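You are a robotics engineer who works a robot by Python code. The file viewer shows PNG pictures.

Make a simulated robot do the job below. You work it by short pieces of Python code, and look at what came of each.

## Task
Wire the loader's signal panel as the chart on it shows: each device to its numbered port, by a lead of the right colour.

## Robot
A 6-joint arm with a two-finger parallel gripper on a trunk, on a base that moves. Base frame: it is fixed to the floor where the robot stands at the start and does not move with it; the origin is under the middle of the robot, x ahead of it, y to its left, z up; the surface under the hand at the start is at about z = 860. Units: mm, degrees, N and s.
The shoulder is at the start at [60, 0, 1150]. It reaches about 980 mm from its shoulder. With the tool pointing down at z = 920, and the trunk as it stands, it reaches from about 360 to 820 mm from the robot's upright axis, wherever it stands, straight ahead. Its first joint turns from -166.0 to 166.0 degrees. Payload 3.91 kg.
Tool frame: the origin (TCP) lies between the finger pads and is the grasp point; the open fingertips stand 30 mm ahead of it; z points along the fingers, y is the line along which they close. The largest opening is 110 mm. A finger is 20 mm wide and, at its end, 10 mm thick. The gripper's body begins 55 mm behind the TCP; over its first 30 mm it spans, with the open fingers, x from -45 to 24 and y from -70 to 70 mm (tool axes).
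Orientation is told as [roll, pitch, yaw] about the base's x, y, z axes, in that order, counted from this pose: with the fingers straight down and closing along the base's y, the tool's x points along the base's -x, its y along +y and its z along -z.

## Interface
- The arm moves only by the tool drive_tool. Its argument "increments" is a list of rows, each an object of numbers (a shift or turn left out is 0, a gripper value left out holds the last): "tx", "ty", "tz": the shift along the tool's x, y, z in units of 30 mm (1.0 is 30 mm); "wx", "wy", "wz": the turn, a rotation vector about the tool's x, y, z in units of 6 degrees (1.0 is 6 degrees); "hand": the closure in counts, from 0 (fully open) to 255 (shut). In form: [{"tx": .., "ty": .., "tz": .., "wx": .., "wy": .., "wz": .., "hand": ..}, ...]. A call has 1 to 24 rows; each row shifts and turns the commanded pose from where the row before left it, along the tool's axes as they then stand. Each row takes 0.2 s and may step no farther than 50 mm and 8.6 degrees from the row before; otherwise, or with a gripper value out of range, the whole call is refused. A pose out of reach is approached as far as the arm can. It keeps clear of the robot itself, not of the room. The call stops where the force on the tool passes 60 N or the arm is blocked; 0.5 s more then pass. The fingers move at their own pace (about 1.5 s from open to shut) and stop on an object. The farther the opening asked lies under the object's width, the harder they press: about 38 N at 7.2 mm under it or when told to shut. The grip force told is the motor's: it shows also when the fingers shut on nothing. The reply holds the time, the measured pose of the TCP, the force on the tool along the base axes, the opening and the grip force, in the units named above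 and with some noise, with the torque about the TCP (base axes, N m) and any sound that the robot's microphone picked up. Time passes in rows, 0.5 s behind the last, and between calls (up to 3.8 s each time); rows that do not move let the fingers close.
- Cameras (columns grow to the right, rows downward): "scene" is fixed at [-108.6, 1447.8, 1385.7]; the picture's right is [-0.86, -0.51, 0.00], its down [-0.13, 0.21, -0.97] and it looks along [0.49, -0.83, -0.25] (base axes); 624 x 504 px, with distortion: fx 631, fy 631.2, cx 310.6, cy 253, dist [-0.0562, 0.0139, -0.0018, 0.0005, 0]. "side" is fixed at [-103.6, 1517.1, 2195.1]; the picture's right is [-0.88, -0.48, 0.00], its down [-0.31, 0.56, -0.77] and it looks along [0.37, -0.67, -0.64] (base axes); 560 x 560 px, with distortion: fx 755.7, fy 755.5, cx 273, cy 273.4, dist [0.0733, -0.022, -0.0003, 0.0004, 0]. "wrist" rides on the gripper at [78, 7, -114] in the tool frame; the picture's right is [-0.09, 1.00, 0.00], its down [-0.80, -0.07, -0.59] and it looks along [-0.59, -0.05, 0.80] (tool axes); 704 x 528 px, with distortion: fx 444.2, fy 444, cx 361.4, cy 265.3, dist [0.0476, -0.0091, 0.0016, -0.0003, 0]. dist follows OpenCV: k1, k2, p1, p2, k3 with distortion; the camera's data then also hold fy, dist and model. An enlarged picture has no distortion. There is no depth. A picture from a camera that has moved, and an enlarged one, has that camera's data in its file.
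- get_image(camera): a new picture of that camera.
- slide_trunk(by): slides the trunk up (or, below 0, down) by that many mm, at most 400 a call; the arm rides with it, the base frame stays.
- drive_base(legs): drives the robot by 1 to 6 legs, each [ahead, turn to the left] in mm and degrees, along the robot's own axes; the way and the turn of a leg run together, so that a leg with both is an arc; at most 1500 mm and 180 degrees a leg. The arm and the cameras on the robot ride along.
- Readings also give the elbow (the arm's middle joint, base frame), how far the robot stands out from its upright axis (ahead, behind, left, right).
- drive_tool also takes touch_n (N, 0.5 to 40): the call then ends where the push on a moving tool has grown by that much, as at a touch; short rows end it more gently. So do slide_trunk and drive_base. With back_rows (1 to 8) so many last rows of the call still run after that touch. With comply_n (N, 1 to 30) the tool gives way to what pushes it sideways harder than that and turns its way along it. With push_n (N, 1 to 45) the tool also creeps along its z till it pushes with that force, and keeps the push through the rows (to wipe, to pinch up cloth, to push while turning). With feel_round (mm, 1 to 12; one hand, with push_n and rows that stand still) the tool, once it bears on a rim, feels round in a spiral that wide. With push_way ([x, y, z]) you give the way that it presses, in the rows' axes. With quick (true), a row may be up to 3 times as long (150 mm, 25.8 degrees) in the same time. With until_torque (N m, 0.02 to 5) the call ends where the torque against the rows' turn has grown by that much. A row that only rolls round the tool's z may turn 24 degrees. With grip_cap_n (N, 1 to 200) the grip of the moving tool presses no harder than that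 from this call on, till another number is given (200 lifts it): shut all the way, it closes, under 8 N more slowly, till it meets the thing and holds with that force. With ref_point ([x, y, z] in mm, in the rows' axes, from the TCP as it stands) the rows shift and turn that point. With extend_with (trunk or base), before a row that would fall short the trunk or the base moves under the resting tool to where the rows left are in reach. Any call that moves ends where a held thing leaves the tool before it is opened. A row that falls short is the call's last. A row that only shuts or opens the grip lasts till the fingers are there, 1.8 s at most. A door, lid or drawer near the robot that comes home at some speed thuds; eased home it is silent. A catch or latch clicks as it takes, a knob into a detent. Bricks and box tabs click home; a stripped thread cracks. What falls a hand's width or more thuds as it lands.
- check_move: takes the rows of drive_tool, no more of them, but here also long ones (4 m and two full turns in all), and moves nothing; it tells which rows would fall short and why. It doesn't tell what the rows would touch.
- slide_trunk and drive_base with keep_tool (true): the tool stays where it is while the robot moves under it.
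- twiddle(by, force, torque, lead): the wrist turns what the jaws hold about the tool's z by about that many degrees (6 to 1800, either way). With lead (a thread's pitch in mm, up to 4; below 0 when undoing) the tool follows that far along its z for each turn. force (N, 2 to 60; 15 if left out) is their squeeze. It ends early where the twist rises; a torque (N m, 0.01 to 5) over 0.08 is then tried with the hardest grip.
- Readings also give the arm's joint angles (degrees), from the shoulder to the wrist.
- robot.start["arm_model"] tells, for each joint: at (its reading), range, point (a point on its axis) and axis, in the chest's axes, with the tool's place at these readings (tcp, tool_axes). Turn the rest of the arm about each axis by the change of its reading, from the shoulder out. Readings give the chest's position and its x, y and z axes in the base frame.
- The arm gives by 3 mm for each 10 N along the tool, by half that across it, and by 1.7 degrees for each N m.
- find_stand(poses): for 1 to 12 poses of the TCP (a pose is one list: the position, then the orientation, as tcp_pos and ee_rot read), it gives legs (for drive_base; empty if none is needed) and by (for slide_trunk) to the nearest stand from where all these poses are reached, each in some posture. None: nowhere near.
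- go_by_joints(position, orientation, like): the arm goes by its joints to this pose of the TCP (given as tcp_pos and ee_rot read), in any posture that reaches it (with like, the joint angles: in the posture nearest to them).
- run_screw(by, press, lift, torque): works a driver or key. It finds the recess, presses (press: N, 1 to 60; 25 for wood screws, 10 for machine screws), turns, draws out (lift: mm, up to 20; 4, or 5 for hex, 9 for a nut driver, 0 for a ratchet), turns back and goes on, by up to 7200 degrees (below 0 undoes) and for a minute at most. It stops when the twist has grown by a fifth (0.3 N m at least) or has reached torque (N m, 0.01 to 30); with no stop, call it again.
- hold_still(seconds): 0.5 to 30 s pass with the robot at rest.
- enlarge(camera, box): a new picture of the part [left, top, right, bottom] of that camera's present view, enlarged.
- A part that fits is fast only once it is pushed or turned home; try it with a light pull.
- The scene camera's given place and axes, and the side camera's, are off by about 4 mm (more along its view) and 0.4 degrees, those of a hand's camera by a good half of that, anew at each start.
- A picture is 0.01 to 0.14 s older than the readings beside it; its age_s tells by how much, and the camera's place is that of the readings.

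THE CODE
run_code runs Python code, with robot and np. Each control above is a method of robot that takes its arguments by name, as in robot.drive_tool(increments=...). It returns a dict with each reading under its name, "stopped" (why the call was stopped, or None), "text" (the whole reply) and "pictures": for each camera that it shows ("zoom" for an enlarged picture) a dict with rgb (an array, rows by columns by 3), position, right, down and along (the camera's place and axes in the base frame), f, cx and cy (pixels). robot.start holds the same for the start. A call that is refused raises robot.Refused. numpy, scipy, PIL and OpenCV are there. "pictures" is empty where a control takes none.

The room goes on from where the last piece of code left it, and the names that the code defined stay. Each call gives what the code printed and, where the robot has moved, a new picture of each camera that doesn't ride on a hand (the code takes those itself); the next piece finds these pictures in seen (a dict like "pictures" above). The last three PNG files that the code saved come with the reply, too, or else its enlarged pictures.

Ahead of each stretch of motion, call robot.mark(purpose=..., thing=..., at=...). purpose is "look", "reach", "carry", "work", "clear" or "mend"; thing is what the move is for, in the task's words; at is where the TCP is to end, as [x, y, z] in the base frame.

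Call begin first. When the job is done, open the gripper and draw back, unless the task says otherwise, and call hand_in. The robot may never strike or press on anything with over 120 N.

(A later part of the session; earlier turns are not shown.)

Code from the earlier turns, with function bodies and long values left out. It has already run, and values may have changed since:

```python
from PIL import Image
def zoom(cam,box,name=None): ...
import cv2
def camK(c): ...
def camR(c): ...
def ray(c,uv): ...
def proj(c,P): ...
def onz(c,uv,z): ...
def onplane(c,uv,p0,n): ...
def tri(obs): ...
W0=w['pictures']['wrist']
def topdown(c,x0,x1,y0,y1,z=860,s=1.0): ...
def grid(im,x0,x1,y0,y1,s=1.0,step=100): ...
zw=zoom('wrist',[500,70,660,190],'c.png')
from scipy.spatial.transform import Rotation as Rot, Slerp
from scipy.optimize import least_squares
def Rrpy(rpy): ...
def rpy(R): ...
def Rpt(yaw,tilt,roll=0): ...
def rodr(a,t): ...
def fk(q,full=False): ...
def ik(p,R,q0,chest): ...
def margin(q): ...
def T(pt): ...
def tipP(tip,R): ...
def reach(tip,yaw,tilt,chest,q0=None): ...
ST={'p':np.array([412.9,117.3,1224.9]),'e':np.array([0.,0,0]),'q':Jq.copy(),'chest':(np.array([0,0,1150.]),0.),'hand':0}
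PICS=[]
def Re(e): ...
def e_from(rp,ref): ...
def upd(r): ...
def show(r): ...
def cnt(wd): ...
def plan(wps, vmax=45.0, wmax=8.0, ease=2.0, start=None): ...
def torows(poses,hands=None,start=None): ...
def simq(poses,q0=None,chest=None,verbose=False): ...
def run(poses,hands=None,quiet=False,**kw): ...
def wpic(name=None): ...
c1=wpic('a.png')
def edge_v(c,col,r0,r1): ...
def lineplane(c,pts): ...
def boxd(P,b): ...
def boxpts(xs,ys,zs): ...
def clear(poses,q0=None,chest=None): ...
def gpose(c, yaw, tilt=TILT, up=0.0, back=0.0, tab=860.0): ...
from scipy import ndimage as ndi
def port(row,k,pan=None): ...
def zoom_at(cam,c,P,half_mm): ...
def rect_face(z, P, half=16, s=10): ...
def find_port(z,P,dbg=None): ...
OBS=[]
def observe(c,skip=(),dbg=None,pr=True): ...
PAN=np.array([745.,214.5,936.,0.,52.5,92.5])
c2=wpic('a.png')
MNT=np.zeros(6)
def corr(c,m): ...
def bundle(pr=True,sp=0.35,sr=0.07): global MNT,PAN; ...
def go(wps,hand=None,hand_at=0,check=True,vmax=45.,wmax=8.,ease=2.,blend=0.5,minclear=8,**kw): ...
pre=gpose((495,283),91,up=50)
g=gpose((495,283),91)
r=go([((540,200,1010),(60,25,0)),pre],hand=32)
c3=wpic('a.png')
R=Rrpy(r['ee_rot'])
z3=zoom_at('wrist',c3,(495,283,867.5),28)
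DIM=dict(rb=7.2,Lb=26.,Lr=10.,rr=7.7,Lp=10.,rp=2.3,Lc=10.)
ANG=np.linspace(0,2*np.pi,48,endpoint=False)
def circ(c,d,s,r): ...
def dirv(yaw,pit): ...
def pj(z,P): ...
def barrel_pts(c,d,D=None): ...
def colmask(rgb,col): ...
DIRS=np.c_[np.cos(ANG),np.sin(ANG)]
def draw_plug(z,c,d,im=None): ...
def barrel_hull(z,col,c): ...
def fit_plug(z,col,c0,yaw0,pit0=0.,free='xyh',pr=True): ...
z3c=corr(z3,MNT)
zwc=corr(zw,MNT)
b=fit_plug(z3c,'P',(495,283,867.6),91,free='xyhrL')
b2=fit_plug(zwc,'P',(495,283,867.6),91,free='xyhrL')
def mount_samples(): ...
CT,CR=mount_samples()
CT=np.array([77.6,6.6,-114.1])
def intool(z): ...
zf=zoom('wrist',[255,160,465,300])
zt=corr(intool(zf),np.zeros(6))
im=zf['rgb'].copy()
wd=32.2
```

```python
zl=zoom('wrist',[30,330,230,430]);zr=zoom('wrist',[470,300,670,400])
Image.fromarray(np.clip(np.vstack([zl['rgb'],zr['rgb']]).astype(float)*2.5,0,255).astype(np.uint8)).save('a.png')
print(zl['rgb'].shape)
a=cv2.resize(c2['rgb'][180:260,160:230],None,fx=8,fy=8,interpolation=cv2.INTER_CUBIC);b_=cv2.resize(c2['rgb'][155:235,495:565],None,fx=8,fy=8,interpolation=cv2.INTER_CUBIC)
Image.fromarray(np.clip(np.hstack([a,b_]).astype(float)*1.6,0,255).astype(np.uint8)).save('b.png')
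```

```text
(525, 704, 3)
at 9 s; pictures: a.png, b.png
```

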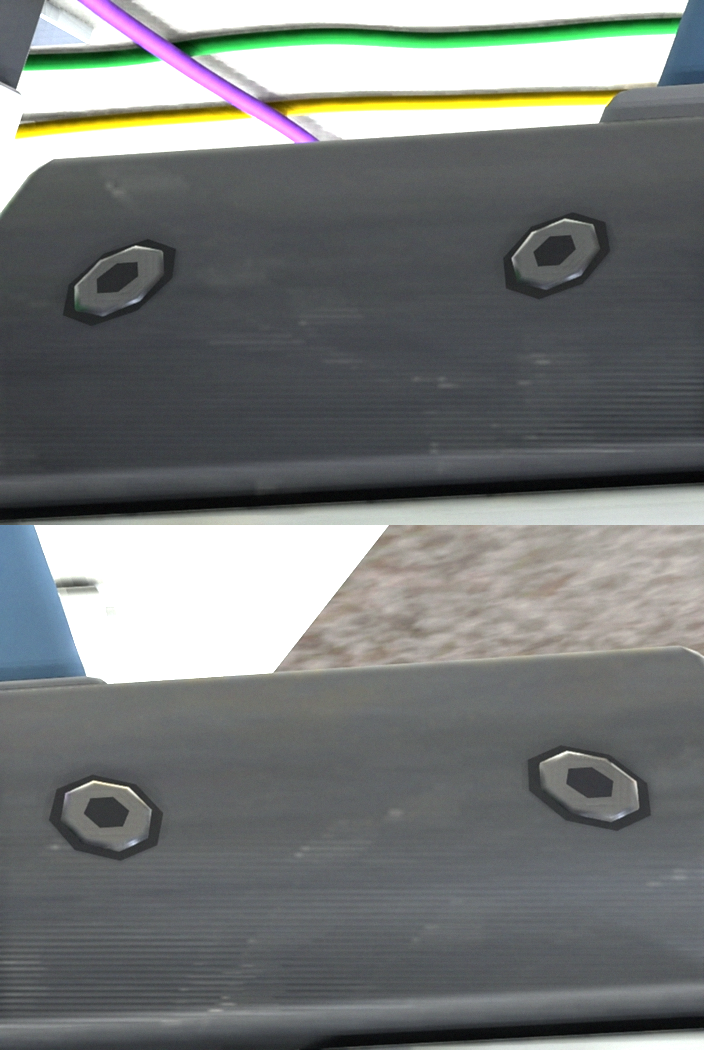

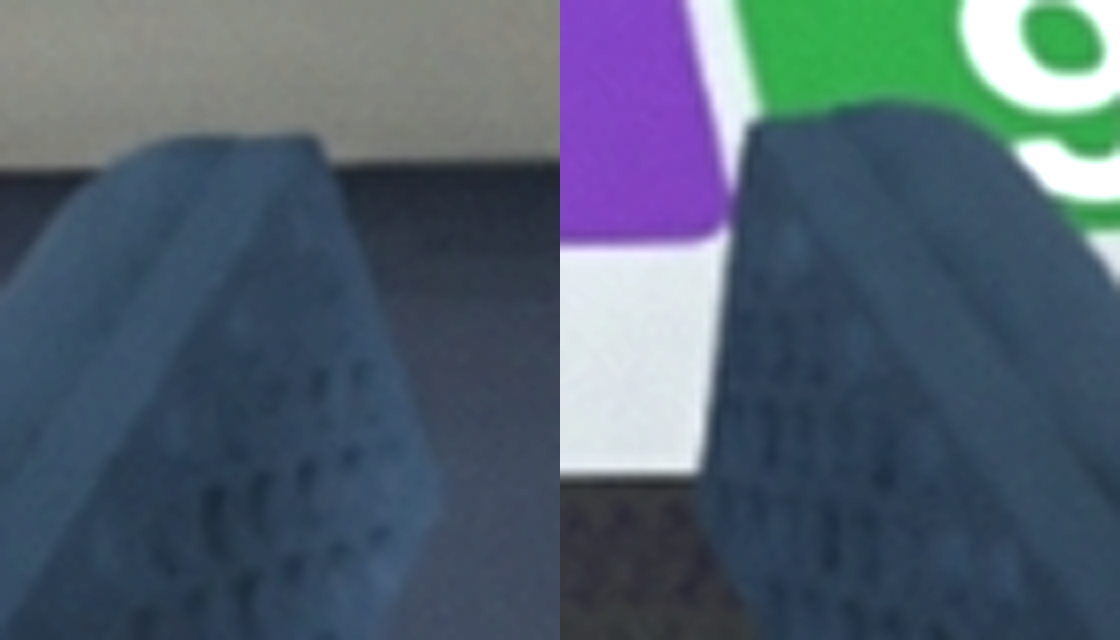

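```python
def nrm(c,uv):
    d=camR(c)@ray(c,uv)[1];return d[:2]/d[2]
TF=[(nrm(zf,(178,122)),'n',-1,32.2),(nrm(zf,(500,93)),'n',1,32.2),(nrm(c2,(199.06,196.4)),'n',-1,110),(nrm(c2,(518.56,169.56)),'n',1,110),
    (nrm(c2,(214.8,240.8)),'f',-1,110),(nrm(c2,(511.8,216.4)),'f',1,110),
    (nrm(zl,(117.5,277)),'s1',-1,0),(nrm(zl,(555,250)),'s2',-1,0),(nrm(zr,(107,287)),'s2',1,0),(nrm(zr,(589.5,257.5)),'s1',1,0)]
TC={'position':CT,'right':CR[:,0],'down':CR[:,1],'along':CR[:,2]}
def fuse(c):
    # nominal camera pose from the picture's data and the TCP reading together
    if 'fused' in c:return c['fused']
    R=Rrpy(c['meas'][1]);f=dict(c);f['position']=0.5*(np.array(c['position'])+c['meas'][0]+R@CT)
    Rm=Rot.from_matrix([camR(c).T,R@CR]).mean().as_matrix();f['right'],f['down'],f['along']=Rm.T
    c['fused']={k:f[k] for k in ('position','right','down','along')};return c['fused']
def wz(z,c,d=None):
    return corr(dict(z,**fuse(c)),MNT if d is None else MNT+d)
W0['meas']=(np.array(robot.start['tcp_pos']),np.array(robot.start['ee_rot']))
PLO=[]  # (picture, plug id, normalized ray to barrel centre)
def pray(z,c):
    d=camR(z)@(c-z['position']);return d[:2]/d[2]
PICS.append(W0);iW=len(PICS)-1
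PLO+=[(2,'P1L',pray(z3c,b['c'])),(iW,'P1L',pray(zwc,b2['c']))]
EX=np.array([0.7,9.,30.,45.,22.,-62.,24.,867.3])
def bundle(pr=True,sp=0.35,sr=0.07):
    global PAN,MNT,EX,PLP
    ids=sorted(set(o[0] for o in OBS)|set(o[0] for o in PLO));names=sorted(set(o[1] for o in PLO));n0=20+2*len(names)
    ini=[]
    for nm in names:
        o=[o for o in PLO if o[1]==nm][0];c=corr(fuse(PICS[o[0]]),MNT);d=camR(c).T@np.r_[o[2],1];ini+=list((c['position']+d*(867.3-c['position'][2])/d[2])[:2])
    def res(v):
        pan=v[:6];m=v[6:12];x=v[12:20];out=[m[:3]/1.5,m[3:]/0.2,[pan[3]/1.0,(x[0]-0.7)/1,(x[1]-9.3)/0.7,(x[2]-29.7)/0.5,(x[6]-23.5)/1.5,(x[7]-867.3)/3]]
        t=corr(TC,m);Rt=camR(t)
        for nv,kind,sg,wd in TF:
            P={'n':(x[1],sg*(wd/2+x[0]),x[2]),'f':(-x[1],sg*(wd/2+x[0]),x[2]),'s1':(x[6],sg*x[3],x[5]),'s2':(x[6],sg*x[4],x[5])}[kind]
            q=Rt@(np.array(P)-t['position']);out.append((q[:2]/q[2]-nv)*q[2]/{'n':0.25,'f':0.6,'s1':0.06,'s2':0.06}[kind])
        for n,i in enumerate(ids):
            d=v[n0+6*n:n0+6+6*n];out+=[d[:3]/sp,d[3:]/sr];c=corr(fuse(PICS[i]),m+d);R=camR(c)
            for o in OBS:
                if o[0]!=i:continue
                q=R@(port(o[1],o[2],pan)-c['position']);out.append((q[:2]/q[2]-o[3])*q[2]/0.12)
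            for o in PLO:
                if o[0]!=i:continue
                j=20+2*names.index(o[1]);q=R@(np.array([v[j],v[j+1],x[7]])-c['position']);out.append((q[:2]/q[2]-o[2])*q[2]/0.3)
        return np.concatenate(out)
    s=least_squares(res,np.r_[PAN,MNT,EX,ini,np.zeros(6*len(ids))],loss='soft_l1',f_scale=2.)
    PAN=s.x[:6].copy();MNT=s.x[6:12].copy();EX=s.x[12:20].copy();sd=np.sqrt(np.diag(np.linalg.inv(s.jac.T@s.jac)))
    PLP={nm:s.x[20+2*j:22+2*j] for j,nm in enumerate(names)}
    if pr:print('PAN',PAN,'sd',sd[:6],'\nMNT',MNT,'sd',sd[6:12],'\nEX',EX,'sd',sd[12:20],'cost',round(s.cost,1),'n',len(OBS),PLP)
    return {i:s.x[n0+6*n:n0+6+6*n] for n,i in enumerate(ids)}
PLO.append((0,'G3',nrm(c1,(269.5,225))));PLO.append((1,'G3',nrm(c2,(89,166.5))))
print(bundle())
```

```text
PAN [746.09 216.28 933.73   0.32  52.49  92.9 ] sd [1.3  1.11 1.09 0.12 0.24 0.45] 
MNT [ 1.36 -1.58  0.08 -0.04 -0.05  0.09] sd [0.26 0.44 0.78 0.09 0.09 0.05] 
EX [  0.91   9.33  29.48  45.51  24.98 -65.16  23.68 866.56] sd [0.21 0.24 0.49 0.83 0.46 0.99 0.95 1.39] cost 5.3 n 13 {'G3': array([ 869.05, -198.07]), 'P1L': array([495.58, 284.89])}
{0: array([-0.03, -0.17,  0.33, -0.01, -0.03, -0.01]), 1: array([ 0.06,  0.22, -0.35,  0.  ,  0.01, -0.01]), 2: array([ 0.07, -0.16, -0.05,  0.02,  0.01,  0.  ]), 3: array([ 0.12,  0.09, -0.01, -0.03,  0.04,  0.02])}
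at 9 s; pictures: none, as the robot has not moved
```

```python
DIM.update(rb=6.85,Lb=24.,rr=7.4,Lr=10.,Lp=10.5)
TAB=859.6
def tcp_est(c):
    f=fuse(c);R=camR(f).T@CR.T;return f['position']-R@CT,R
def sync(c,a=0.6):
    p,R=tcp_est(c);e=e_from(rpy(R),ST['e']);p0,e0=c['pre'] if 'pre' in c else c['cmd']
    ST['p']=p0+a*(p-p0);ST['e']=e0+a*(e-e0)
print(tcp_est(c3)[0],rpy(tcp_est(c3)[1]),ST['p'],ST['e'])
sync(c3,0.7)
g=gpose((495.6,284.9),90.2,tab=TAB)
r=go([g],vmax=22,blend=0)
c4=wpic('a.png');print(tcp_est(c4)[0]-ST['p'],e_from(rpy(tcp_est(c4)[1]),ST['e'])-ST['e'])
zs1=zoom_at('scene',seen['scene'],(495,284,880),40);Image.fromarray(zs1['rgb']).save('b.png')
z4=zoom('wrist',[255,130,465,290],'c.png')
```

```text
[493.53 270.74 942.55] [ -0.33 -24.92  91.17] [494.39 271.36 942.31] [91.1  24.95 -0.15]
{'n': 5, 'err': np.float64(0.0), 'margin': 18, 'j6min': 30, 'dq': 3, 'qend': array([ -18.,   18.,  129.,   49.,   30., -106.]), 'clear': {}}
t 10.5 stop None | tcp [494.8, 274.1, 891.7] err [-0.84 -0.12 -0.52] rot err [-0.1  0.   0.3] F [0.0, 0.4, 0.7] w 32.2 gf 0.1 q [-17.5, 18.1, 0.0, 129.4, 48.9, 30.2, -105.8] chest [87.5, -0.2, 1001.4]
    {"joints allow a turn about the tool's z of": [280.0, -60.0]}
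[-0.97 -0.28 -0.33] [-0.04  0.    0.25]
at 10 s; pictures: scene, side, a.png, b.png, c.png
```

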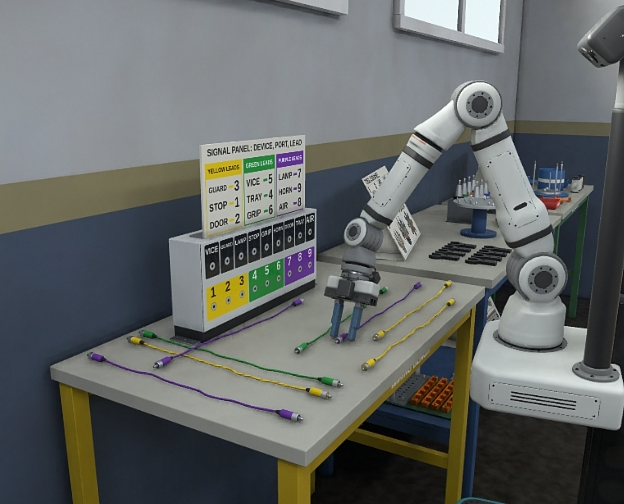

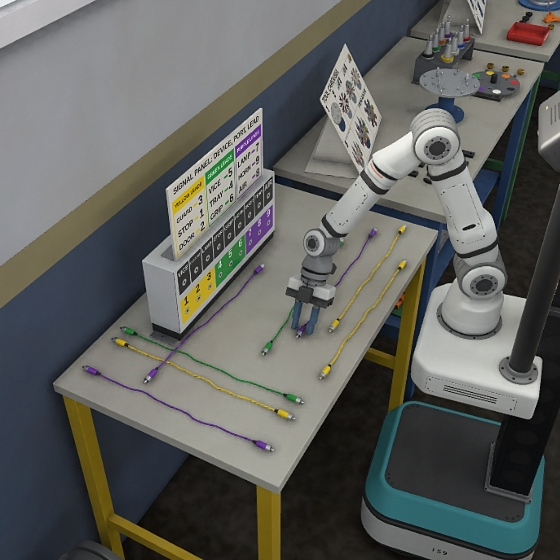

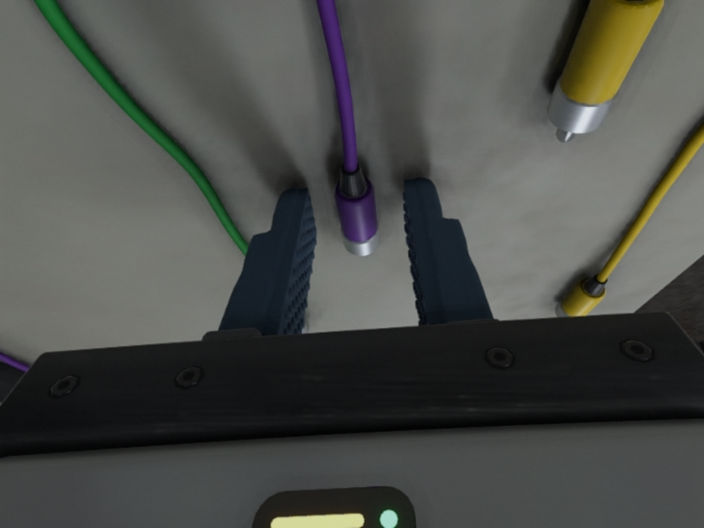

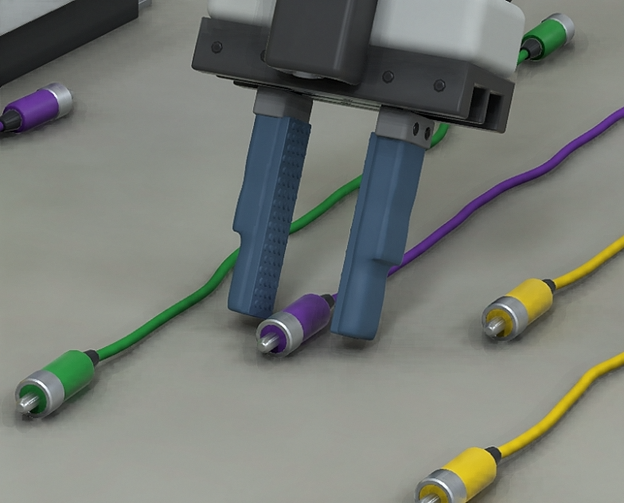

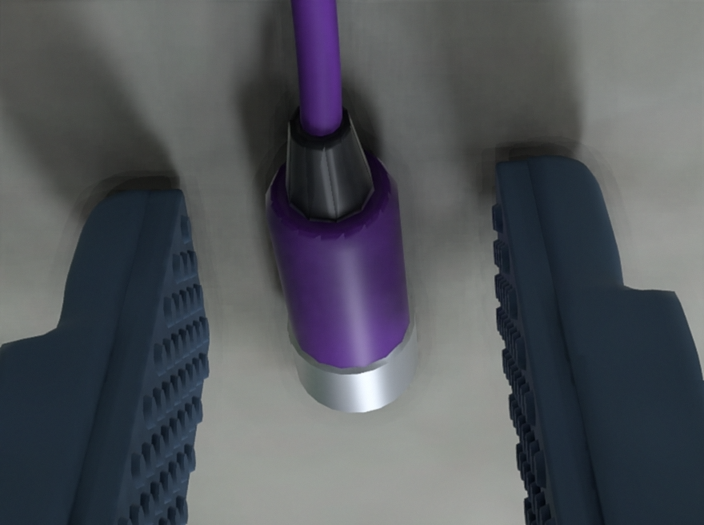

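```python
b4=fit_plug(wz(z4,c4),'P',(495.6,284.9,866.6),90.2);PLO.append((len(PICS)-1,'P1L',pray(wz(z4,c4),b4['c'])))
bundle()
def hand(wd):
    r=robot.drive_tool(increments=[{'hand':255 if wd==0 else cnt(wd)}]);upd(r);show(r);return r
def handcam(z,tilt):
    # camera in a frame that rides with the tool: origin at the TCP, x along the level plug, z up
    R=Rpt(0,tilt);t=corr(intool(z),MNT);o=dict(t);o['position']=R@t['position']
    for k in ('right','down','along'):o[k]=R@t[k]
    return o
HBOX=[285,150,425,255]
def inhand(col,tilt,prior=None,zaxis=None,name=None,pr=True):
    z=handcam(zoom('wrist',[275,155,435,275]),tilt)
    c0=np.array([30*np.sin(np.radians(tilt))-2,0,zaxis]) if prior is None else prior['c'].copy()
    if prior is None:b=fit_plug(z,col,c0,0.,0.,free='xyh',pr=False)
    else:
        pts,sc,m=barrel_hull(z,col,c0);sup=(pts@DIRS.T).max(0)+0.3
        los=c0-z['position'];los/=np.linalg.norm(los);pe=np.cross(los,[0,1.,0]);pe/=np.linalg.norm(pe)
        def res(v): return ((pj(z,barrel_pts(c0+v[0]*pe+[0,v[1],0],dirv(v[2],v[3])))@DIRS.T).max(0)-sup)/sc
        s=least_squares(res,[0.01,0.01,0.01,0.01]);s=least_squares(res,s.x,loss='cauchy',f_scale=0.15);v=s.x
        b=dict(c=c0+v[0]*pe+[0,v[1],0],h=v[2],p=v[3],d=dirv(v[2],v[3]),med=np.median(np.abs(s.fun)))
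    if pr:print('in hand',b['c'],'yaw %.1f pitch %.1f med %.2f'%(b['h'],b['p'],b['med']))
    if name:Image.fromarray(draw_plug(z,b['c'],b['d'],np.clip(z['rgb']*1.5,0,255).astype(np.uint8))).save(name)
    b['tilt']=tilt;return b
def ipose(P,hb,gap,level=True):
    # TCP pose with the pin's tip `gap` mm in front of port P, plug square to the face
    e=np.array([PAN[3]-(hb['h'] if level else 0),hb['tilt']-(hb['p'] if level else 0),0.])
    Rw=Re(e)@Rpt(0,hb['tilt']).T;n=dirv(PAN[3],0)
    tip=hb['c']+hb['d']*(DIM['Lb']/2+DIM['Lr']+DIM['Lp'])
    return P-gap*n-Rw@tip,e
sync(c4,0.7)
r=hand(0)
zax=EX[7]-ST['p'][2]
h0=inhand('P',25.,zaxis=zax,name='a.png');h1=inhand('P',25.,prior=h0)
pi=ipose(port('l',9),h0,12,level=False);print(pi)
robot.mark(purpose='carry',thing='plug of the purple lead into port 9',at=list(map(float,ipose(port('l',9),h0,-10.5,False)[0])))
r=go([((510,262,950),(85,25,0)),((620,110,985),(35,25,0)),(pi[0]-[18,-6,-4],pi[1]+[3,0,0]),pi],vmax=40)
c5=wpic('b.png');observe(c5,skip=[('l',9)])
h2=inhand('P',25.,prior=h0,name='c.png')
```

```text
{'x': 495.14, 'y': 286.18, 'z': 866.6, 'h': 92.28, 'p': 0.0, 'r': 6.85, 'L': 24.0, 'rms': 0.79, 'med': 0.37}
PAN [745.73 215.88 934.09   0.31  52.4   92.73] sd [1.27 1.05 1.03 0.12 0.23 0.41] 
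MNT [ 1.36 -1.64  0.14 -0.05 -0.05  0.09] sd [0.26 0.44 0.78 0.08 0.09 0.05] 
EX [  0.9    9.33  29.5   45.5   24.97 -65.09  23.68 867.44] sd [0.21 0.24 0.49 0.83 0.46 0.98 0.95 1.08] cost 6.0 n 13 {'G3': array([ 867.92, -197.49]), 'P1L': array([495.29, 284.48])}
t 11.5 stop None | tcp [494.9, 274.2, 892.1] err [-0.06  0.17  0.11] rot err [-0.07 -0.    0.12] F [0.9, -0.5, -0.4] w 12.1 gf 38.2 q [-17.5, 18.1, 0.0, 129.3, 48.8, 30.3, -105.6] chest [87.5, -0.2, 1001.4]
    {'mean force': [-0.25, 0.0, 0.13], "joints allow a turn about the tool's z of": [280.0, -60.0]}
Traceback (most recent call last):
  File "code26", line 34, in <module>
    h0=inhand('P',25.,zaxis=zax,name='a.png');h1=inhand('P',25.,prior=h0)
  File "code26", line 15, in inhand
    if prior is None:b=fit_plug(z,col,c0,0.,0.,free='xyh',pr=False)
                       ~~~~~~~~^^^^^^^^^^^^^^^^^^^^^^^^^^^^^^^^^^^^
  File "code21", line 34, in fit_plug
    c0=np.array(c0,float);pts,sc,m=barrel_hull(z,col,c0);sup=(pts@DIRS.T).max(0)+0.3
                                   ~~~~~~~~~~~^^^^^^^^^^
  File "code21", line 29, in barrel_hull
    u=pj(z,c[None])[0];ii,jj=np.nonzero(core);k=np.argmin(np.hypot(jj-u[0],ii-u[1]))
                                                ~~~~~~~~~^^^^^^^^^^^^^^^^^^^^^^^^^^^
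ValueError: attempt to get argmin of an empty sequence
at 12 s; pictures: scene, side, 082_zoom.png
```

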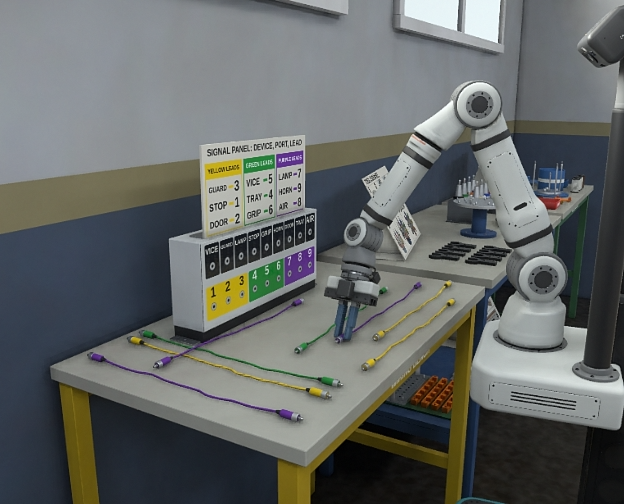

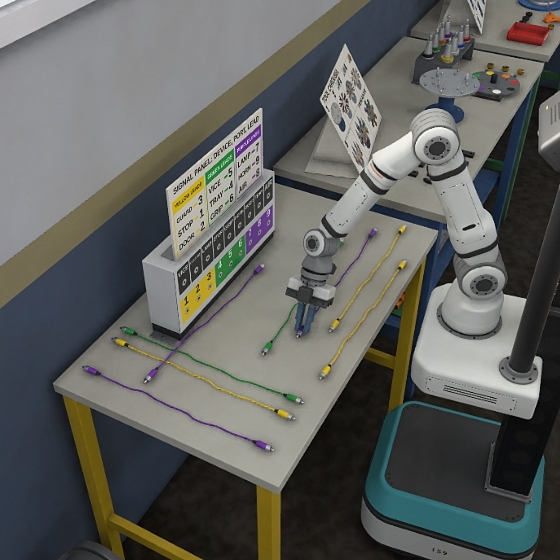

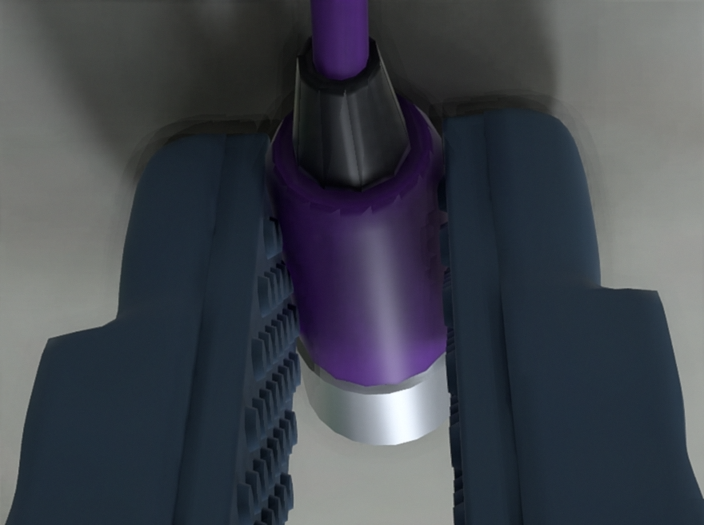

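```python
def chroma(rgb,col,sig=1.0):
    f=cv2.GaussianBlur(rgb.astype(np.float32),(0,0),sig);R,G,Bc=f[...,0],f[...,1],f[...,2];S=f.sum(2)+25
    if col=='P':v=(0.6*R+0.4*Bc-G)/S*1.6
    elif col=='G':v=(G-(R+Bc)/2)/S
    else:v=((R+G)/2-Bc)/S*0.8
    return np.clip(v,-0.01,0.16)
def edges_model(z,c,d,sides=True,D=None):
    # visible colour edges of a plug seen from behind: 3D points, and points a little way into the coloured side
    D=D or DIM;h=D['Lb']/2;v=z['position']-c;up=v-(v@d)*d;dist=np.linalg.norm(up);up/=dist;sd=np.cross(d,up)
    rad=lambda a:np.cos(a)[:,None]*up+np.sin(a)[:,None]*sd
    E=[];T=[];I=[]
    for s,r,am,inn in [(h,D['rb'],62,-1),(-h,D['rc'],75,1)]:
        a=np.radians(np.linspace(-am,am,21));P=c+s*d+r*rad(a);E.append(P);T.append(c+s*d+r*rad(a+0.01))
        I.append(P+(inn*d if inn<0 else rad(a)))
    if sides:
        a0=np.arccos(D['rb']/dist)
        for sg in (-1,1):
            s=np.linspace(-h+2,h-2,10)[:,None];rv=rad(np.array([sg*a0]));P=c+s*d+D['rb']*rv;E.append(P);T.append(P+0.1*d);I.append(P-rv)
    return np.vstack(E),np.vstack(T),np.vstack(I)
def edge_fit(z,col,f,v0,sides=True,ranges=(3.,1.5,0.8),prior=None):
    # f(v) -> c,d,D
    C=chroma(z['rgb'],col);v=np.array(v0,float)
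    for rg in ranges:
        c,d,D=f(v);sc=z['f']/((c-z['position'])@z['along'])
        E,T,I=[pj(z,a) for a in edges_model(z,c,d,sides,D)];t=T-E;t/=np.linalg.norm(t,axis=1)[:,None];n=np.c_[-t[:,1],t[:,0]];n*=np.sign(((I-E)*n).sum(1))[:,None]
        s=np.arange(-rg*sc-3,rg*sc+3,0.5);U=E[:,None]+s[None,:,None]*n[:,None]
        pr=ndi.map_coordinates(C,[U[...,1],U[...,0]],order=1,mode='nearest');g=ndi.gaussian_filter1d(pr,2.5,axis=1,order=1)
        k=g[:,4:-4].argmax(1)+4;st=g[np.arange(len(k)),k];M=U[np.arange(len(k)),k];wt=np.clip(st/np.median(st),0,1)
        def res(v):
            c,d,D=f(v);r=((pj(z,edges_model(z,c,d,sides,D)[0])-M)*n).sum(1)/sc*wt
            return r if prior is None else np.r_[r,prior(v)]
        so=least_squares(res,v,loss='cauchy',f_scale=0.15,x_scale=1.,jac=lambda v:np.array([(res(v+1e-3*e)-res(v-1e-3*e))/2e-3 for e in np.eye(len(v))]).T);v=so.x
    return v,float(np.median(np.abs(so.fun))),M
def dbgimg(z,c,d,M,name):
    im=draw_plug(z,c,d,np.clip(z['rgb']*1.4,0,255).astype(np.uint8))
    for u in M:cv2.circle(im,(int(round(u[0])),int(round(u[1]))),2,(0,255,255),-1)
    Image.fromarray(im).save(name)
DIM['rc']=4.6
for z,c,nm in [(z3,c3,'a.png'),(z4,c4,'b.png')]:
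    zz=wz(z,c);f=lambda v:(np.array([v[0],v[1],867.2]),dirv(v[2],0),dict(DIM,rb=v[3],Lb=v[4],rc=v[5]))
    v,med,M=edge_fit(zz,'P',f,[495.4,284.6,90.3,6.85,24,4.6]);print(v,med);dbgimg(zz,*f(v)[:2],M,nm)
```

```text
[495.75 284.23  90.37   6.88  24.46   4.54] 0.038555498146008706
[495.02 284.21  90.37   6.72  24.65   4.46] 0.040132872571160744
at 12 s; pictures: a.png, b.png
```

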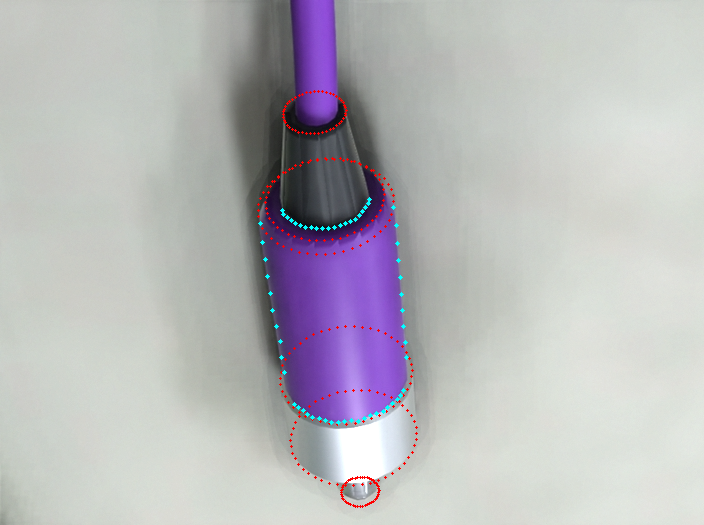

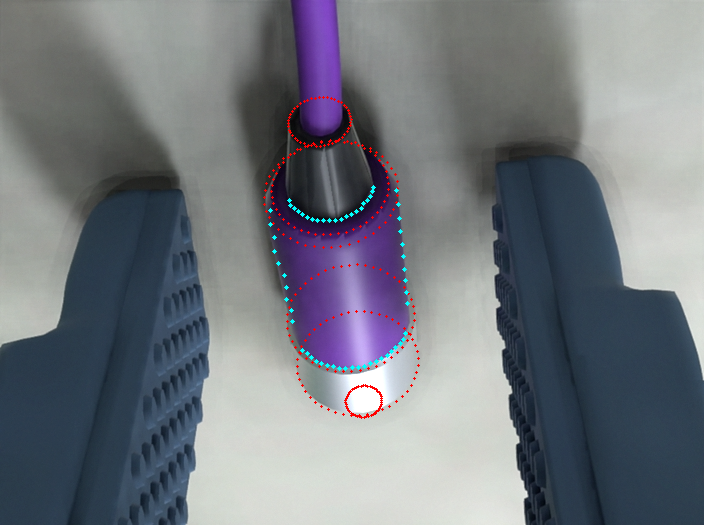

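```python
DIM.update(rb=6.9,Lb=24.4,rc=4.5,rr=7.25,Lr=9.7,Lp=10.);TAB=860.;ZAX=867.1
PLO[:]=[o for o in PLO if o[0]!=4]
def inhand(col,tilt,prior=None,zaxis=None,name=None,pr=True):
    z=handcam(zoom('wrist',[275,155,435,275]),tilt)
    if prior is None:
        c0=np.array([30*np.sin(np.radians(tilt))-2,0,zaxis]);f=lambda v:(c0+[v[0],v[1],0],dirv(v[2],0),DIM);v0=[0,0,0.]
    else:
        c0=prior['c'].copy();los=c0-z['position'];los/=np.linalg.norm(los);pe=np.cross(los,[0,1.,0]);pe/=np.linalg.norm(pe)
        f=lambda v:(c0+v[0]*pe+[0,v[1],0],dirv(v[2],v[3]),DIM);v0=[0,0,prior['h'],0.]
    v,med,M=edge_fit(z,col,f,v0,sides=False);c,d,_=f(v)
    b=dict(c=c,d=d,h=v[2],p=v[3] if len(v)>3 else 0.,med=med,tilt=tilt)
    if pr:print('in hand',b['c'],'yaw %.1f pitch %.1f med %.2f'%(b['h'],b['p'],b['med']))
    if name:dbgimg(z,c,d,M,name)
    return b
zax=ZAX-892.0
h0=inhand('P',25.,zaxis=zax,name='a.png');h1=inhand('P',25.,prior=h0)
assert h0['med']<0.15
pi=ipose(port('l',9),h0,12,level=False);print(pi)
robot.mark(purpose='carry',thing='plug of the purple lead into port 9',at=list(map(float,ipose(port('l',9),h0,-10,False)[0])))
r=go([((510,262,950),(85,25,0)),((620,110,985),(35,25,0)),(pi[0]-[18,-6,-4],pi[1]+[3,0,0]),pi],vmax=40)
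c5=wpic('b.png');observe(c5,skip=[('l',9)])
h2=inhand('P',25.,prior=h0,name='c.png')
```

```text
in hand [ 11.03  -0.08 -24.9 ] yaw -0.2 pitch 0.0 med 0.06
in hand [ 11.03  -0.09 -24.91] yaw -0.1 pitch 0.7 med 0.05
(array([691.94,   6.18, 958.99]), array([ 0.31, 25.  ,  0.  ]))
{'n': 15, 'err': np.float64(0.0), 'margin': 18, 'j6min': 22, 'dq': 11, 'qend': array([ 10.,  18., 115.,   1.,  22.,  -2.]), 'clear': {'hand-panel': (33, 14)}}
t 14.9 stop None | tcp [692.6, 6.6, 957.1] err [ 0.66  0.42 -1.89] rot err [ 0.09 -0.3   0.  ] F [0.4, 0.5, 0.6] w 12.1 gf 37.6 q [10.0, 18.5, 0.0, 114.3, 1.3, 22.5, -2.2] chest [87.5, -0.2, 1001.4]
    {"joints allow a turn about the tool's z of": [170.0, -170.0]}
l 7 [ 0.   -1.74  2.51] 0.88 3.36
l 8 [ 0.   -1.84  2.61] 0.88 3.36
in hand [ 10.95  -0.08 -25.02] yaw 0.4 pitch 1.1 med 0.06
at 15 s; pictures: scene, side, a.png, b.png, c.png
```

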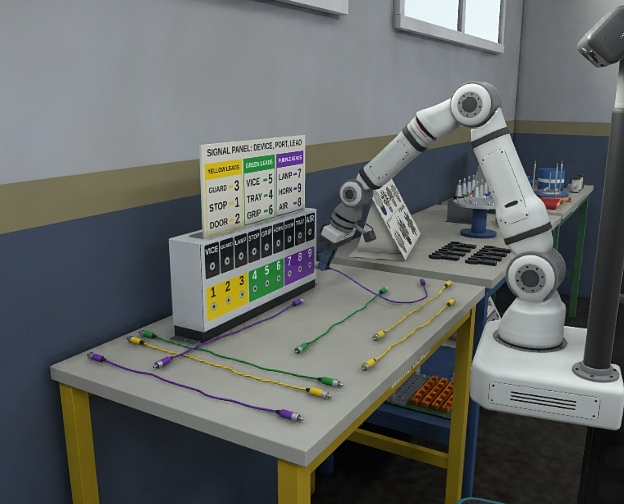

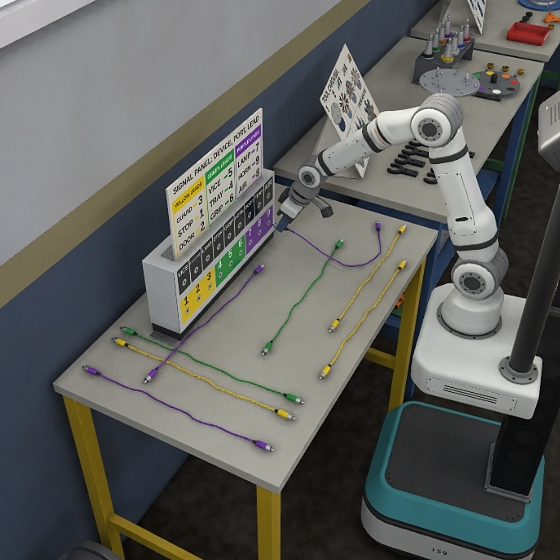

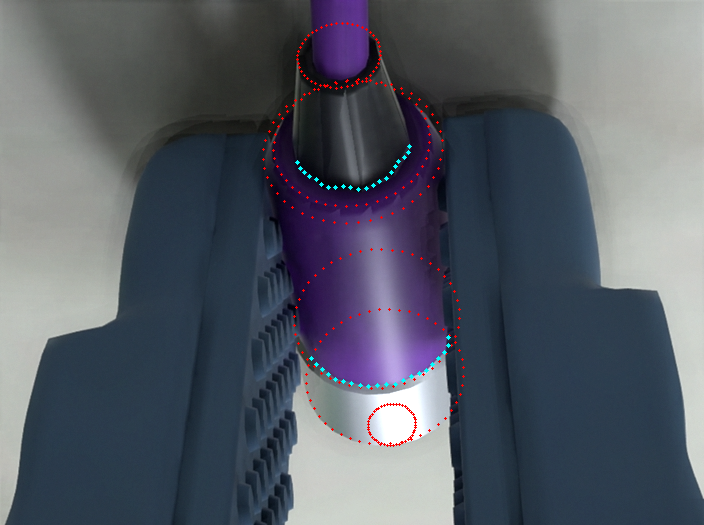

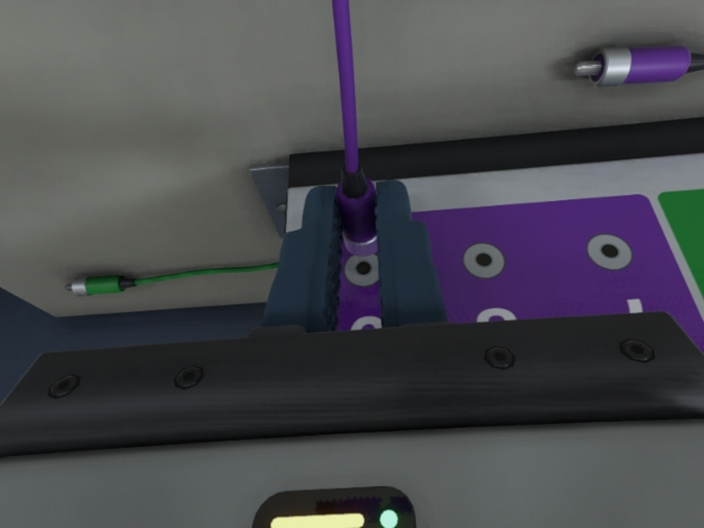

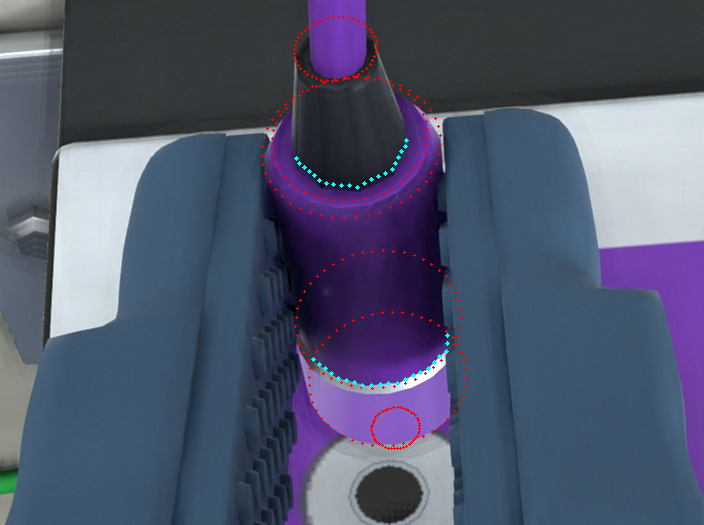

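```python
def obs_one(c,row,k):
    idx=[i for i,cc in enumerate(PICS) if cc is c][0];P=port(row,k);z=zoom_at('wrist',c,P,18);zc=wz(z,c)
    im,g=rect_face(zc,P);v=im.min(2).astype(np.float32)
    gg=(np.arange(101)-50)/10.;rr=np.hypot(*np.meshgrid(gg,gg));tp=np.where(rr<3.3,0,1).astype(np.float32);mask=(rr<5).astype(np.float32)
    m=np.nan_to_num(cv2.matchTemplate(v,tp,cv2.TM_CCOEFF_NORMED,mask=mask),nan=0,posinf=0,neginf=0)
    m[:55]=0;m[-55:]=0;m[:,:55]=0;m[:,-55:]=0
    i,j=np.unravel_index(m.argmax(),m.shape);sub=v[i:i+101,j:j+101];hi=np.median(sub[(rr>4.1)&(rr<5)]);lo=np.median(sub[rr<2])
    if m[i,j]<0.8 or hi-lo<20:return None
    wt=np.clip((hi-sub)/(hi-lo)*2-0.6,0,1)*(rr<4.0);cy,cx=ndi.center_of_mass(wt)
    Q=np.array([P[0],P[1]-np.interp(j+cx,np.arange(len(g)),g),P[2]-np.interp(i+cy,np.arange(len(g)),g)])
    d=camR(zc)@(Q-zc['position']);OBS.append((idx,row,k,d[:2]/d[2]));return Q-P,round(float(m[i,j]),2)
print(obs_one(c5,'l',9))
dd=bundle();i5=len(PICS)-1;print(dd[i5])
def true_tcp(c,d):
    cc=corr(fuse(c),MNT+d);t=corr(TC,MNT);R=camR(cc).T@camR(t);return cc['position']-R@t['position'],R
pT,RT=true_tcp(c5,dd[i5]);print(pT,rpy(RT),ST['p'],ST['e'])
def pin_world(p,R,hb):
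    Rw=R@Rpt(0,hb['tilt']).T;return p+Rw@(hb['c']+hb['d']*(DIM['Lb']/2+DIM['Lr']+DIM['Lp'])),Rw@hb['d']
h2=inhand('P',25.,prior=h0)
for hb in (h0,h2):
    t,d=pin_world(pT,RT,hb);print('pin - port',t-port('l',9),d*57.3)
zs=zoom('scene',[285,235,355,292],'a.png');zd=zoom('side',[245,195,305,255],'b.png')
```

```text
(array([ 0. , -0.7, -0.1]), 0.96)
PAN [745.11 215.11 934.54   0.27  52.29  92.52] sd [1.02 0.8  0.8  0.12 0.17 0.3 ] 
MNT [ 1.44 -1.59  0.13 -0.05 -0.08  0.1 ] sd [0.25 0.44 0.77 0.09 0.09 0.04] 
EX [  0.9    9.32  29.48  45.64  25.05 -64.97  23.49 867.38] sd [0.21 0.24 0.49 0.82 0.45 0.97 0.93 1.22] cost 6.8 n 16 {'G3': array([ 867.54, -197.84]), 'P1L': array([495.49, 284.27])}
[ 0.26  0.02  0.16 -0.    0.02 -0.02]
[692.91   6.95 958.1 ] [ -0.02 -24.76   0.46] [692.27   6.39 958.04] [ 0.36 24.85  0.  ]
in hand [ 10.95  -0.08 -25.01] yaw 0.4 pitch 1.2 med 0.06
pin - port [-10.36   1.1   -1.52] [57.3   0.22 -0.24]
pin - port [-10.44   1.45  -0.98] [57.29  0.85  0.92]
at 15 s; pictures: a.png, b.png
```

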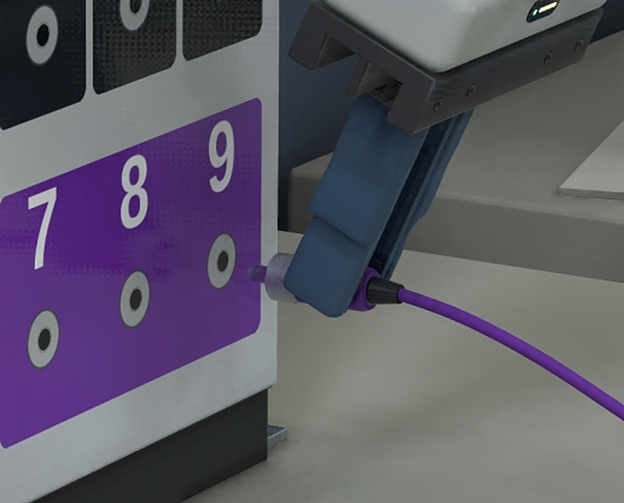

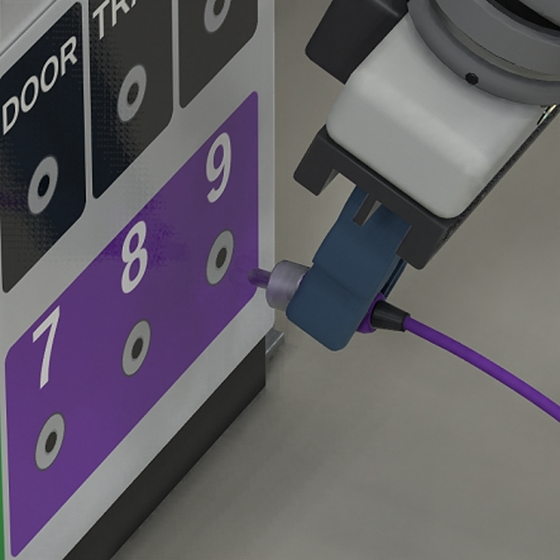

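```python
P9=port('l',9)
for z in (zs,zd):
    print(pj(z,np.array([P9+[-10.4,1.3,-1.2],P9+[-10.4,0,0],P9+[-20.4,1.3,-1.2]]))-pj(z,P9[None]))
a=cv2.resize(zs['rgb'][220:320,195:315],None,fx=6,fy=6,interpolation=cv2.INTER_CUBIC);b_=cv2.resize(zd['rgb'][220:320,195:315],None,fx=6,fy=6,interpolation=cv2.INTER_CUBIC)
Image.fromarray(np.clip(np.hstack([a,b_])*1.5,0,255).astype(np.uint8)).save('a.png')
```

```text
[[26.67  9.11]
 [28.79  4.44]
 [54.52 13.42]]
[[27.94 15.16]
 [30.    9.73]
 [56.88 24.56]]
at 15 s; pictures: a.png
```

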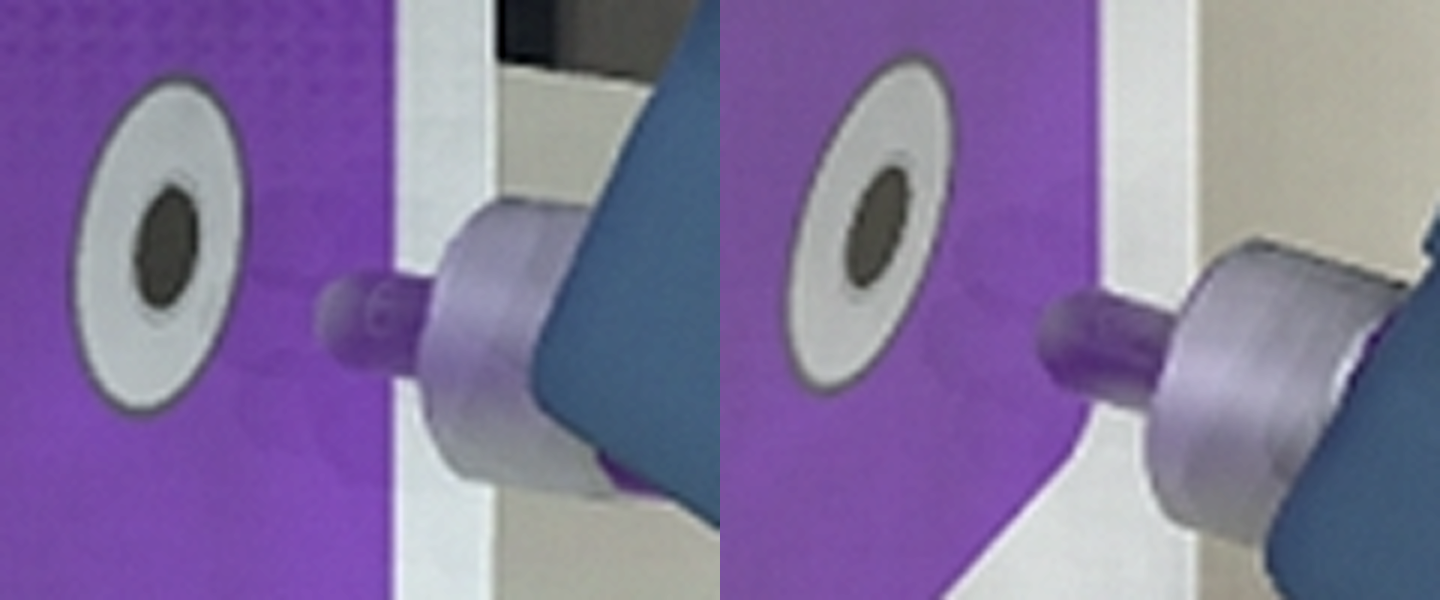

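```python
N=dirv(PAN[3],0)
def line(steps):
    # rows from a list of shifts (base axes), each from the row before
    p=ST['p'].copy();out=[]
    for s in steps:p=p+np.array(s,float);out.append((p.copy(),ST['e'].copy()))
    return out
robot.mark(purpose='work',thing='plug of the purple lead into port 9',at=list(map(float,ST['p']+[20,-1.3,2.1])))
r=run(line([(3,-0.9,1.4),(3,-0.4,0.7),3*N,3*N,3*N,(0,0,0),(0,0,0)]),touch_n=8);print(r['text'])
zs=zoom('scene',[285,235,355,292],'a.png');h3=inhand('P',25.,prior=h0,name='b.png')
```

```text
t 16.4 stop None | tcp [705.7, 5.0, 960.0] err [-1.57 -0.13 -0.14] rot err [-0.26 -0.45  0.1 ] F [-4.4, 1.9, 0.5] w 12.1 gf 38.6 q [10.1, 20.0, 0.0, 111.6, 1.0, 24.0, -1.7] chest [88.4, 1.4, 1000.8]
    {'mean force': [-4.92, 1.59, 1.05], "joints allow a turn about the tool's z of": [170.0, -170.0]}
t: 16.4
tcp_pos: [705.7, 5.0, 960.0]
ee_rot: [0.1, -24.4, 0.1]
ft_force: [-4.4, 1.9, 0.5]
mean force: [-4.92, 1.59, 1.05]
wrist_torque: [0.03, 0.1, 0.07]
width: 12.1
gripper_force: 38.6
joint angles: [10.1, 20.0, 0.0, 111.6, 1.0, 24.0, -1.7]
elbow: [321.1, 3.7, 1361.8]
joints allow a turn about the tool's z of: [170.0, -170.0]
trunk travel left (down, up): [-426.0, 184.0]
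robot x, y, heading: [88.2, -0.3, 9.3]
stands out: [633.0, 260.0, 263.0, 263.0]
chest position: [88.4, 1.4, 1000.8]
chest axes: [[0.9867, 0.1626, 0.0004], [-0.1626, 0.9867, -0.0002], [-0.0004, 0.0001, 1.0]]
in hand [ 10.95  -0.09 -25.02] yaw 0.3 pitch 1.1 med 0.06
at 16 s; pictures: scene, side, a.png, b.png
```

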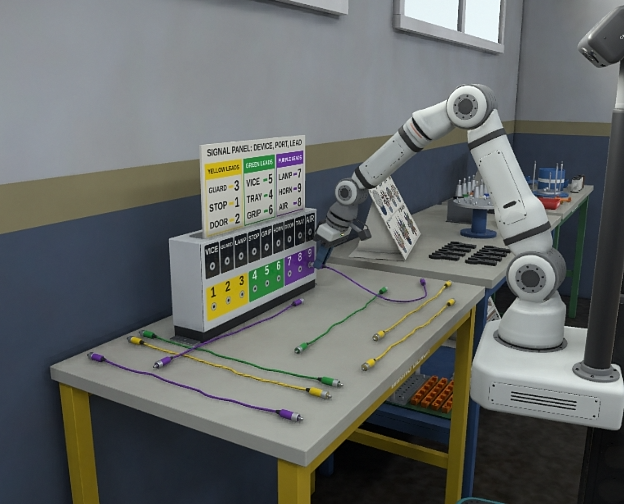

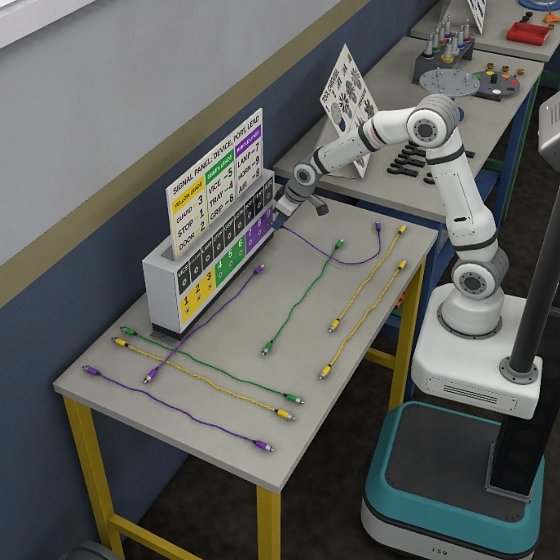

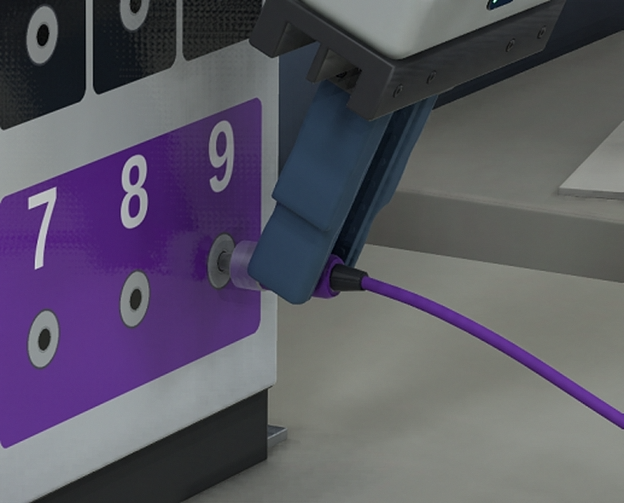

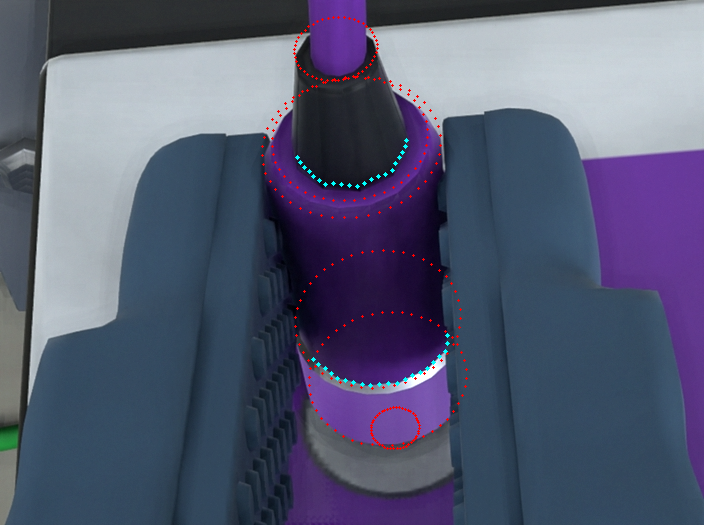

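```python
r=run(line([2*N+[0,0.3,0.1],2*N,2*N,2*N,1.5*N,(0,0,0),(0,0,0)]),touch_n=20);print(r['text'])
zs=zoom('scene',[285,235,355,292],'a.png');h3=inhand('P',25.,prior=h0,name='b.png');zd=zoom('side',[245,195,305,255],'c.png')
```

```text
t 18.0 stop None | tcp [712.3, 5.6, 960.8] err [-4.47  0.12  0.56] rot err [-0.26 -1.05  0.2 ] F [-10.1, 2.0, -1.1] w 12.1 gf 38.0 q [10.0, 21.1, 0.0, 109.8, 0.9, 25.3, -1.5] chest [88.0, 1.4, 1000.7]
    {'mean force': [-10.9, 0.77, -1.19], "joints allow a turn about the tool's z of": [170.0, -170.0], 'heard': 'snap'}
t: 18.0
tcp_pos: [712.3, 5.6, 960.8]
ee_rot: [0.2, -23.8, 0.1]
ft_force: [-10.1, 2.0, -1.1]
mean force: [-10.9, 0.77, -1.19]
wrist_torque: [0.01, 0.3, 0.03]
width: 12.1
gripper_force: 38.0
joint angles: [10.0, 21.1, 0.0, 109.8, 0.9, 25.3, -1.5]
elbow: [325.8, 8.7, 1360.4]
joints allow a turn about the tool's z of: [170.0, -170.0]
trunk travel left (down, up): [-426.0, 184.0]
robot x, y, heading: [88.2, -0.3, 9.3]
stands out: [640.0, 260.0, 263.0, 263.0]
chest position: [88.0, 1.4, 1000.7]
chest axes: [[0.9867, 0.1626, 0.0008], [-0.1626, 0.9867, -0.0003], [-0.0009, 0.0001, 1.0]]
heard: snap
in hand [ 10.95  -0.11 -25.02] yaw 0.2 pitch 1.1 med 0.06
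at 18 s; pictures: scene, side, a.png, b.png, c.png
```

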